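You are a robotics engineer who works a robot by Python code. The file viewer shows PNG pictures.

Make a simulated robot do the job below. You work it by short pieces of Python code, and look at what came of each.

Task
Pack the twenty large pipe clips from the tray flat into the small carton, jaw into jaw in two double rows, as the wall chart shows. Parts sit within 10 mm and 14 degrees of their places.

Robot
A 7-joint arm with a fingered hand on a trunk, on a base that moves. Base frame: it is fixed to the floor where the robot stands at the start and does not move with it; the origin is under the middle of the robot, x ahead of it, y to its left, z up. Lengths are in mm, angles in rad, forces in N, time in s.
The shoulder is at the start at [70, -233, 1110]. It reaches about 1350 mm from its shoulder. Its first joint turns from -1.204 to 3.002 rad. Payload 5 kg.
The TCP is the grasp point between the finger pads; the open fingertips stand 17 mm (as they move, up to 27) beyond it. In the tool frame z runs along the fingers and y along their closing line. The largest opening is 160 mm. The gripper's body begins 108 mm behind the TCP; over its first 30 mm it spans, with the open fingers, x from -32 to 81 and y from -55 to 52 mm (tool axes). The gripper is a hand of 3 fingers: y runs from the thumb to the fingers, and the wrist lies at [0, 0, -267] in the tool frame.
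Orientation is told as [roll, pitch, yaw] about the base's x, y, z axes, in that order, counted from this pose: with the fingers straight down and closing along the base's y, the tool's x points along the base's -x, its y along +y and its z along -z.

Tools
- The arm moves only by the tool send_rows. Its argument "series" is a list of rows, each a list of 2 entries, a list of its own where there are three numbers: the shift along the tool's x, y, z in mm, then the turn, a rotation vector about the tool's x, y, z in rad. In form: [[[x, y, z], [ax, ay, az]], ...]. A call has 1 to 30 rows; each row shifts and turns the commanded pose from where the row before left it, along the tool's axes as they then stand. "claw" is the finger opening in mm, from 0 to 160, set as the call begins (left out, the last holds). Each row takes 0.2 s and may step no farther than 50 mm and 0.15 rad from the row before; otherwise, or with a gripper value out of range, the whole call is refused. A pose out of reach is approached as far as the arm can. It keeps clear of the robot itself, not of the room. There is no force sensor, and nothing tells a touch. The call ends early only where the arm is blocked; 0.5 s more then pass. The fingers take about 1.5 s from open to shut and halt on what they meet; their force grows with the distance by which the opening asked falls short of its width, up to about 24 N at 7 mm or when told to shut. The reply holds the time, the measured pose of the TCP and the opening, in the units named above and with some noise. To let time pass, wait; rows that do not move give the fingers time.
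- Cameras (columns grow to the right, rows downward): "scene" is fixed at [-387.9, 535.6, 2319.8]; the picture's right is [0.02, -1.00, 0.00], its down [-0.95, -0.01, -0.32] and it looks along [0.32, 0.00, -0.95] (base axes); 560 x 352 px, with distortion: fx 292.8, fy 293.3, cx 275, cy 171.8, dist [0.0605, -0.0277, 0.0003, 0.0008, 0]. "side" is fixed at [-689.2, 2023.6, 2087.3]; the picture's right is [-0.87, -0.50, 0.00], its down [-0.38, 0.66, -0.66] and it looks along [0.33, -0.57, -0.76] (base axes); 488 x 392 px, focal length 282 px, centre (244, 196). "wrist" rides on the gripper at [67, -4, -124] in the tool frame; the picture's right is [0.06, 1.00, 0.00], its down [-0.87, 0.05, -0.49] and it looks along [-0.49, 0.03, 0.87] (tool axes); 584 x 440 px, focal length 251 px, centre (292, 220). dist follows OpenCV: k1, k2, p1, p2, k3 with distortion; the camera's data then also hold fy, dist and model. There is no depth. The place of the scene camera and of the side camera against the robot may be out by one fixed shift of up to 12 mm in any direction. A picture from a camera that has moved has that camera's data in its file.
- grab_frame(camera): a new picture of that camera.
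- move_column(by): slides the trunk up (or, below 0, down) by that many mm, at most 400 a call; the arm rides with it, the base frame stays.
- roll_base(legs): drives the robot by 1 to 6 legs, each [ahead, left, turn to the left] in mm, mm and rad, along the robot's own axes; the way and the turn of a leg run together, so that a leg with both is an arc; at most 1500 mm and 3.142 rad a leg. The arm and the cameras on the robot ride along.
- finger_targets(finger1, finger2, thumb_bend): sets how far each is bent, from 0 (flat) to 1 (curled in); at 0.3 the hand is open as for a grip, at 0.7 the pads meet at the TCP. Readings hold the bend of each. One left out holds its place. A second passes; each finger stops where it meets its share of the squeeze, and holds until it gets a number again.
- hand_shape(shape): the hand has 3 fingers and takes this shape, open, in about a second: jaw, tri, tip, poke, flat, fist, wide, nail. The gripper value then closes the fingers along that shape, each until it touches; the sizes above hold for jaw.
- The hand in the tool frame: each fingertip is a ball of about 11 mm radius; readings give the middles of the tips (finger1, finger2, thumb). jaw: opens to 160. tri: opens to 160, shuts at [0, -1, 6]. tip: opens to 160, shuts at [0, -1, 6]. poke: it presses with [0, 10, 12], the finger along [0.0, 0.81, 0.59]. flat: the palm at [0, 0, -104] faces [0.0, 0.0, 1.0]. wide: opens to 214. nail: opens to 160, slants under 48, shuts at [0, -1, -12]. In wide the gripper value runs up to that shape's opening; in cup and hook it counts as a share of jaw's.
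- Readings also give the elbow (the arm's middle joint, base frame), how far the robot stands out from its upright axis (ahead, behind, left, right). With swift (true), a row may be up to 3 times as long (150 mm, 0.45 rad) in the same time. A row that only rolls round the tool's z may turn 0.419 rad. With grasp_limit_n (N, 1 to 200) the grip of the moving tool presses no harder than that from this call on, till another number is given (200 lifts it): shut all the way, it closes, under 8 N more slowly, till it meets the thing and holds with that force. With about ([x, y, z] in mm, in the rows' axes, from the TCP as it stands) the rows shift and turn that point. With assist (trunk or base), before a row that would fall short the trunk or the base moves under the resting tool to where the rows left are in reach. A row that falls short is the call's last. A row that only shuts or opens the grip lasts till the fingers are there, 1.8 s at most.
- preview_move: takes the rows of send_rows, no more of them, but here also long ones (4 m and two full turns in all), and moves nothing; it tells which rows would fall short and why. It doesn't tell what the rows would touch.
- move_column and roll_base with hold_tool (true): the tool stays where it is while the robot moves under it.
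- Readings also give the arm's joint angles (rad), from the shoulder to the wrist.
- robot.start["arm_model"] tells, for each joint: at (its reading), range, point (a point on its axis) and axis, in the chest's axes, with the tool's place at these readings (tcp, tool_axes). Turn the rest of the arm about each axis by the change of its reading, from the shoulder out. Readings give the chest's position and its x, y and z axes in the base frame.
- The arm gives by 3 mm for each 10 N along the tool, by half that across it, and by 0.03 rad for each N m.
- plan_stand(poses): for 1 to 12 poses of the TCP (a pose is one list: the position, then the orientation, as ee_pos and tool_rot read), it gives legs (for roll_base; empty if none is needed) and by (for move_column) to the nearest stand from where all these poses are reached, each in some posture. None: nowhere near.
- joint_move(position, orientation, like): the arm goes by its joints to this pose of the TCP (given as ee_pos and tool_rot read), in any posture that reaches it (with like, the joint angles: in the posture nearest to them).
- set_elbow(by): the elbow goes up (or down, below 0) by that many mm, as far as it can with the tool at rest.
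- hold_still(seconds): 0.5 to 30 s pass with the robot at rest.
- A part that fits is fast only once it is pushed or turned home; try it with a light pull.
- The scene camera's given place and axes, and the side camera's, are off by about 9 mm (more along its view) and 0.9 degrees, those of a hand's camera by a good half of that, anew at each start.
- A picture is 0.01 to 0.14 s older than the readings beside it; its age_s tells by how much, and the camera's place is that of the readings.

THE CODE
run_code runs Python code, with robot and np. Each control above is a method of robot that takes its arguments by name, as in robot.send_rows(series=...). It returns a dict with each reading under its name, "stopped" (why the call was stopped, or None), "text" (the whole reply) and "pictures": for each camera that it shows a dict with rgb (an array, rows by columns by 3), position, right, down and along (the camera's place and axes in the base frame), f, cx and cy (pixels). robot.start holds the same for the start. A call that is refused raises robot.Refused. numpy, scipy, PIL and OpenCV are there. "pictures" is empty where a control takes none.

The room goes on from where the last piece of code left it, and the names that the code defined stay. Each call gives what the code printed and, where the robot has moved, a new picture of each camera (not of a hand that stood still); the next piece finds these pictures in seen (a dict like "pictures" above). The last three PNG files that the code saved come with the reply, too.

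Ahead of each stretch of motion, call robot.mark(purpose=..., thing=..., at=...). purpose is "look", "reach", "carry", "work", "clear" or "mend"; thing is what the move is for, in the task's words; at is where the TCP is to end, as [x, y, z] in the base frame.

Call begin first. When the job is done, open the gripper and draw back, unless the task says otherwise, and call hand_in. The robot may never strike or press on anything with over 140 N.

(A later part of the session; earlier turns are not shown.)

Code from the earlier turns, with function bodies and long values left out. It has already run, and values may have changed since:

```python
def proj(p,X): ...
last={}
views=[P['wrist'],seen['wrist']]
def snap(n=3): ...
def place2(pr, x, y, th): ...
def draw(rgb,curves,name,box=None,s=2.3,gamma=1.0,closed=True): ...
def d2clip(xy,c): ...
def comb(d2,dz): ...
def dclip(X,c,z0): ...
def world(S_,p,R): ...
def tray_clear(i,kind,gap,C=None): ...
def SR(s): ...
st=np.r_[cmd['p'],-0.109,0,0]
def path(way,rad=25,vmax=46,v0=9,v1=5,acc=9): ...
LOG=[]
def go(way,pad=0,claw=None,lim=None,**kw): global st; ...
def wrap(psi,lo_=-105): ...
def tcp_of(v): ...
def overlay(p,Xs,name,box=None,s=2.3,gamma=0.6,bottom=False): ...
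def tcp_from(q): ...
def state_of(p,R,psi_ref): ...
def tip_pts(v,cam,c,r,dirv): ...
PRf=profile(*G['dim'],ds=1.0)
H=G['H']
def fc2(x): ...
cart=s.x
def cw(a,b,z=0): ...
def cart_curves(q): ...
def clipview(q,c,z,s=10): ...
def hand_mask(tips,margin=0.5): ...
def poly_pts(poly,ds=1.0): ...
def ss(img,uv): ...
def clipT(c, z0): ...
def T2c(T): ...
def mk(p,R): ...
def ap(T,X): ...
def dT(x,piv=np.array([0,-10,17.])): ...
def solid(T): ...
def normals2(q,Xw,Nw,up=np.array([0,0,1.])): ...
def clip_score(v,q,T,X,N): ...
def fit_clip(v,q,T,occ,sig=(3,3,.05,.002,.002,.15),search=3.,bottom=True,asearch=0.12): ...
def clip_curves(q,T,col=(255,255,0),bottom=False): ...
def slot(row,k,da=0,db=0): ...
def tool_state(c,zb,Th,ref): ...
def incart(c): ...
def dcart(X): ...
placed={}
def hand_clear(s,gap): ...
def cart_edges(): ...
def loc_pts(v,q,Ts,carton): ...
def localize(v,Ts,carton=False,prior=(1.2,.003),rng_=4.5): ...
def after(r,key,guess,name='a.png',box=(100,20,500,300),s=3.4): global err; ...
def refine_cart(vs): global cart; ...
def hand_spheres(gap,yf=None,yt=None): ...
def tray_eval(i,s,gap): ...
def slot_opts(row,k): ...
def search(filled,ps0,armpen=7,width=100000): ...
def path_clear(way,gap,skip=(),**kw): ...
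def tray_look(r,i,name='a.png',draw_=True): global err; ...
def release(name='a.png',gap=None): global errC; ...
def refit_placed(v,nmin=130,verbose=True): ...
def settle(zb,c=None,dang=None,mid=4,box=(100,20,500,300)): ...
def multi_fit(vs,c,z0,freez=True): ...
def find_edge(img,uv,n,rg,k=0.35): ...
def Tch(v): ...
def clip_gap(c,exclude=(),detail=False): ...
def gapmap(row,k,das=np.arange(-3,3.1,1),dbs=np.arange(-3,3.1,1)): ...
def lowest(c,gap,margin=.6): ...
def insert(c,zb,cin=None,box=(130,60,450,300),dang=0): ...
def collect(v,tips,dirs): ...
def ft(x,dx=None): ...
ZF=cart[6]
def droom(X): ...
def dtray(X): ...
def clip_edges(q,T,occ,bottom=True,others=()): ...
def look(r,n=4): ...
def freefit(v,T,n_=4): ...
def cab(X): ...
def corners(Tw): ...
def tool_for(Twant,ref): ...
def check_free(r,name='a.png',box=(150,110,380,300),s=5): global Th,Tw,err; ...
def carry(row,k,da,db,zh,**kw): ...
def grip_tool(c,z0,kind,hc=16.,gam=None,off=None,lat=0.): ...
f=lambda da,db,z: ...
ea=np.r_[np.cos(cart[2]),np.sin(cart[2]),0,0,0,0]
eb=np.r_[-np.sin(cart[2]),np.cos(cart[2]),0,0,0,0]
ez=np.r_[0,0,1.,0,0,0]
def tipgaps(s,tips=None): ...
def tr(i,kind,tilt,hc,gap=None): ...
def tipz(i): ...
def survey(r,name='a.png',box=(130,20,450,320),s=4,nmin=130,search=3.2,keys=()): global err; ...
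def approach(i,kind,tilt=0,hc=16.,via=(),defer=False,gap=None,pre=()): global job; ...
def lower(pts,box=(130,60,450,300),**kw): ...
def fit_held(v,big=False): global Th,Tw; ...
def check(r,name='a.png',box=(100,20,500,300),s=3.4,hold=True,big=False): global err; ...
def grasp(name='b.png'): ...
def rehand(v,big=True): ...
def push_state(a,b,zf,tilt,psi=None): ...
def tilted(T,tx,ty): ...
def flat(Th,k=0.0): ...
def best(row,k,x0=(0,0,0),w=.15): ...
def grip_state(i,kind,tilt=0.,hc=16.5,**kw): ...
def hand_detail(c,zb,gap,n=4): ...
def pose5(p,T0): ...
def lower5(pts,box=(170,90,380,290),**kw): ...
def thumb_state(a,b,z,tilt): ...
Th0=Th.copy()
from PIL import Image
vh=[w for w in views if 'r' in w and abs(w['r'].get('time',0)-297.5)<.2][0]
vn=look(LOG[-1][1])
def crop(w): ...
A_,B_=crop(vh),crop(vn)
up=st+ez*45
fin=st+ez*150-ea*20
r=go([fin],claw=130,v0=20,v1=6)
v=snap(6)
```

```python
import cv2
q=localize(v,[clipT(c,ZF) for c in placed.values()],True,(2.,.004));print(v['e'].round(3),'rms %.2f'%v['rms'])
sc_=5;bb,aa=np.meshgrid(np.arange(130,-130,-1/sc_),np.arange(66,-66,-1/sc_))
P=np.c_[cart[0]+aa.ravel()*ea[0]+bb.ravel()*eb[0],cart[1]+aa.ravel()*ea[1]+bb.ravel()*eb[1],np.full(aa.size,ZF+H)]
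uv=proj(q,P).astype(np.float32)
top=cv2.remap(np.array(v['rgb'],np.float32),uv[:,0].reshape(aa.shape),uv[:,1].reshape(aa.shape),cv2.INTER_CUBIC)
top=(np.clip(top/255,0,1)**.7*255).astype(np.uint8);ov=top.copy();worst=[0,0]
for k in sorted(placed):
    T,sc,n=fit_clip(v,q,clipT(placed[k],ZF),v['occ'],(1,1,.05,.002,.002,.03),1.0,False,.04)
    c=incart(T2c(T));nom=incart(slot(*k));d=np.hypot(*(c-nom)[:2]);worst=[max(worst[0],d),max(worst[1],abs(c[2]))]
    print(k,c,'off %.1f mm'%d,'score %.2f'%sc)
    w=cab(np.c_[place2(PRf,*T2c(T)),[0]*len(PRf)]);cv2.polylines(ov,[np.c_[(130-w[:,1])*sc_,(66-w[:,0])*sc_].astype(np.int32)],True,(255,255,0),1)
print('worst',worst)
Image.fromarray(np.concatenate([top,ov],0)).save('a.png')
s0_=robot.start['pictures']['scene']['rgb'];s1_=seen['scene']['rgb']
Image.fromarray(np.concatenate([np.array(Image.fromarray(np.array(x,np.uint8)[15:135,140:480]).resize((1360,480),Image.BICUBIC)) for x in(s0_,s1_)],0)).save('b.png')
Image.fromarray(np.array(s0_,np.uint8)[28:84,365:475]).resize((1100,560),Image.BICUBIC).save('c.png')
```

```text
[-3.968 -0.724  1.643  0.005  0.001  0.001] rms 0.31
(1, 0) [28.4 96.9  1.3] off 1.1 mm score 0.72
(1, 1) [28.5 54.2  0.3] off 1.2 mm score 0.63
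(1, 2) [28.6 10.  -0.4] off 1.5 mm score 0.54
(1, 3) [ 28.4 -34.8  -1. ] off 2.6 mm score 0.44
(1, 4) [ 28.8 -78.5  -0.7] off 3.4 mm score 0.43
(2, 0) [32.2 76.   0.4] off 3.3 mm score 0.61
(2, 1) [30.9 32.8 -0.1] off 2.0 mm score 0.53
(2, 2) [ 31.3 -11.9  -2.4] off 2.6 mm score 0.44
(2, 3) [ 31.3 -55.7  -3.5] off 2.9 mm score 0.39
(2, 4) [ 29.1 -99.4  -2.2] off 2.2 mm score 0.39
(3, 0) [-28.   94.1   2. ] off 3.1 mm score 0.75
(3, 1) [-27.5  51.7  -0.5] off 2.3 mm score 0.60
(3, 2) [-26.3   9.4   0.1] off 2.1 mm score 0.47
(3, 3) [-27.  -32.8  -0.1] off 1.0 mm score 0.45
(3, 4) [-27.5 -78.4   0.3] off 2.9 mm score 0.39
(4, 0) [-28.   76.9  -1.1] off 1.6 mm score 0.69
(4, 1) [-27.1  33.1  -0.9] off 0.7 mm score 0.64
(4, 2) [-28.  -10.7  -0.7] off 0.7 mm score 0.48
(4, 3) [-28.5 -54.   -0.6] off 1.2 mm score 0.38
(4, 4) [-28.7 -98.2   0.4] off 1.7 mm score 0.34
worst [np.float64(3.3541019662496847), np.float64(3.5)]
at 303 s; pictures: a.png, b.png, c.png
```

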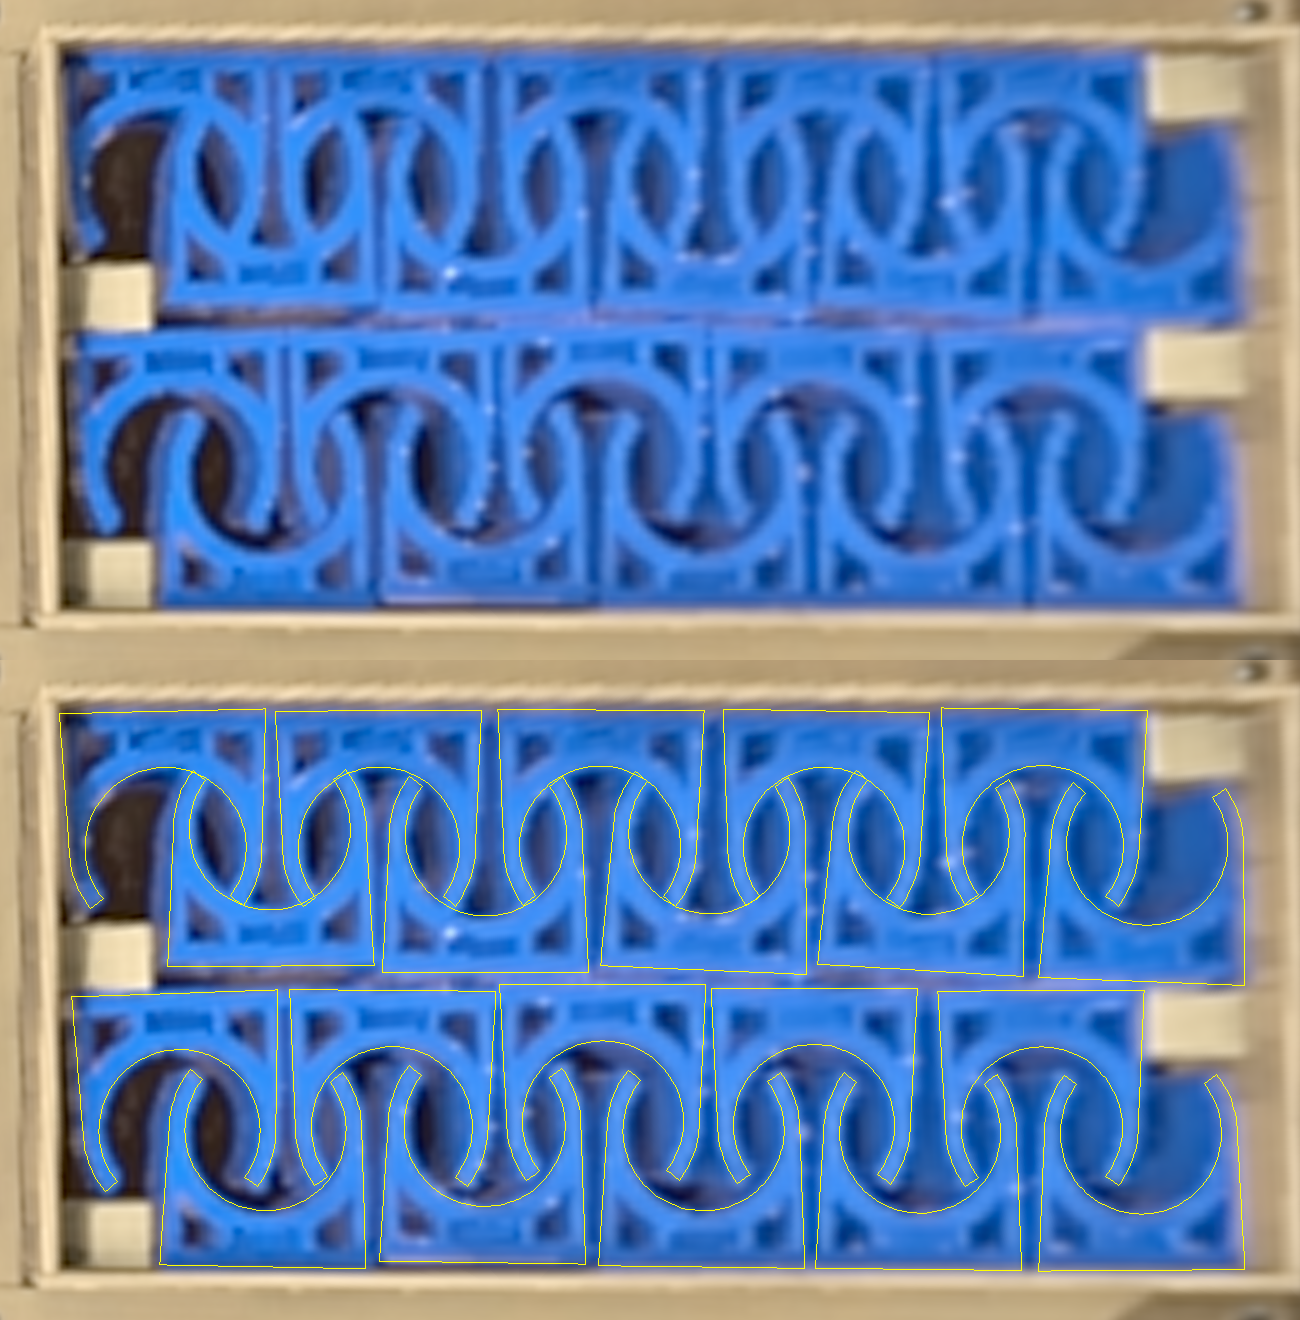

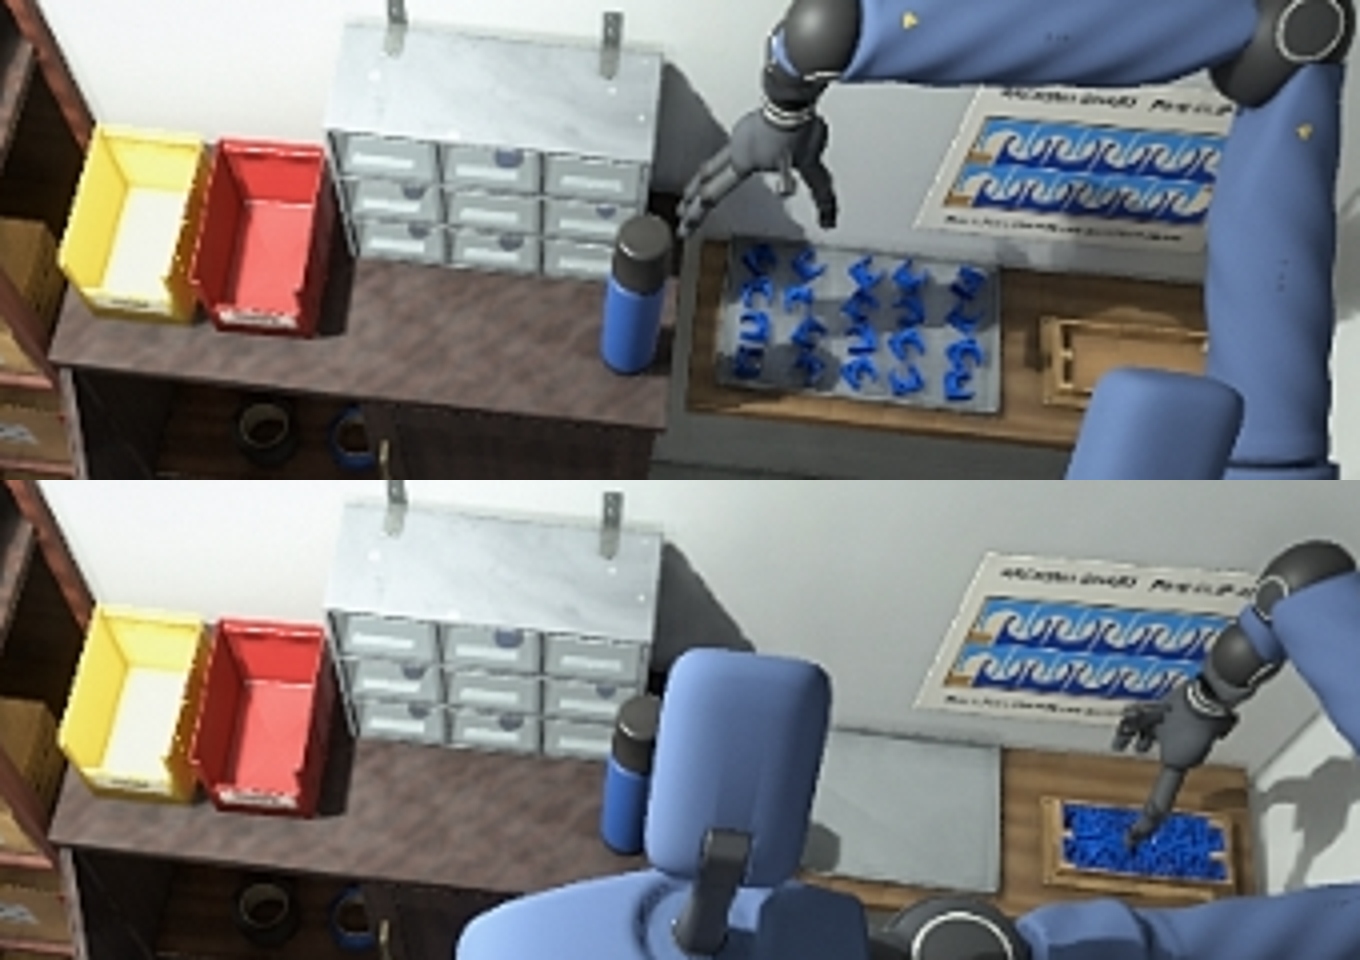

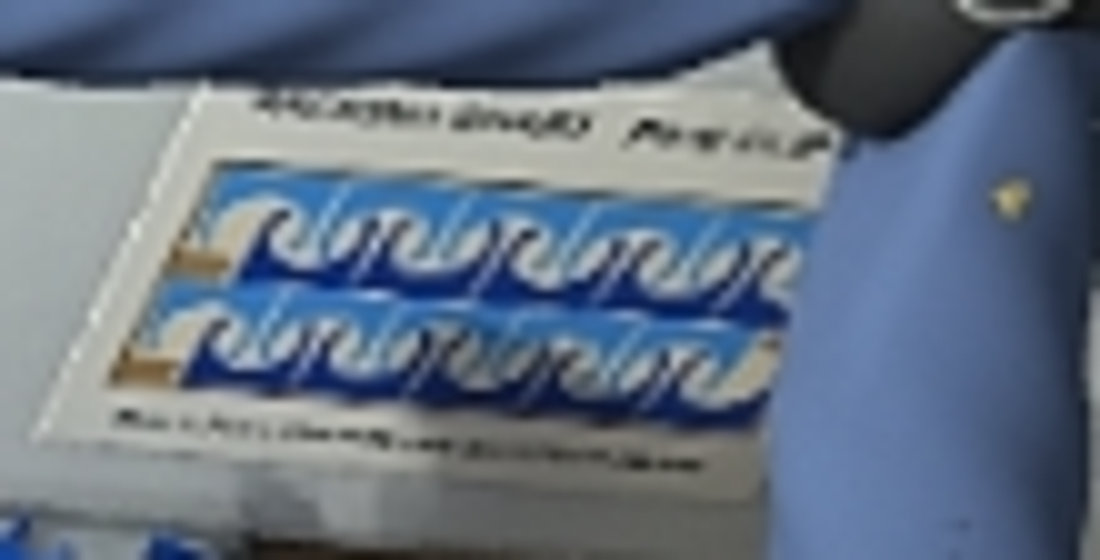

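Request:
hand_in()

```text
Handed in.
```

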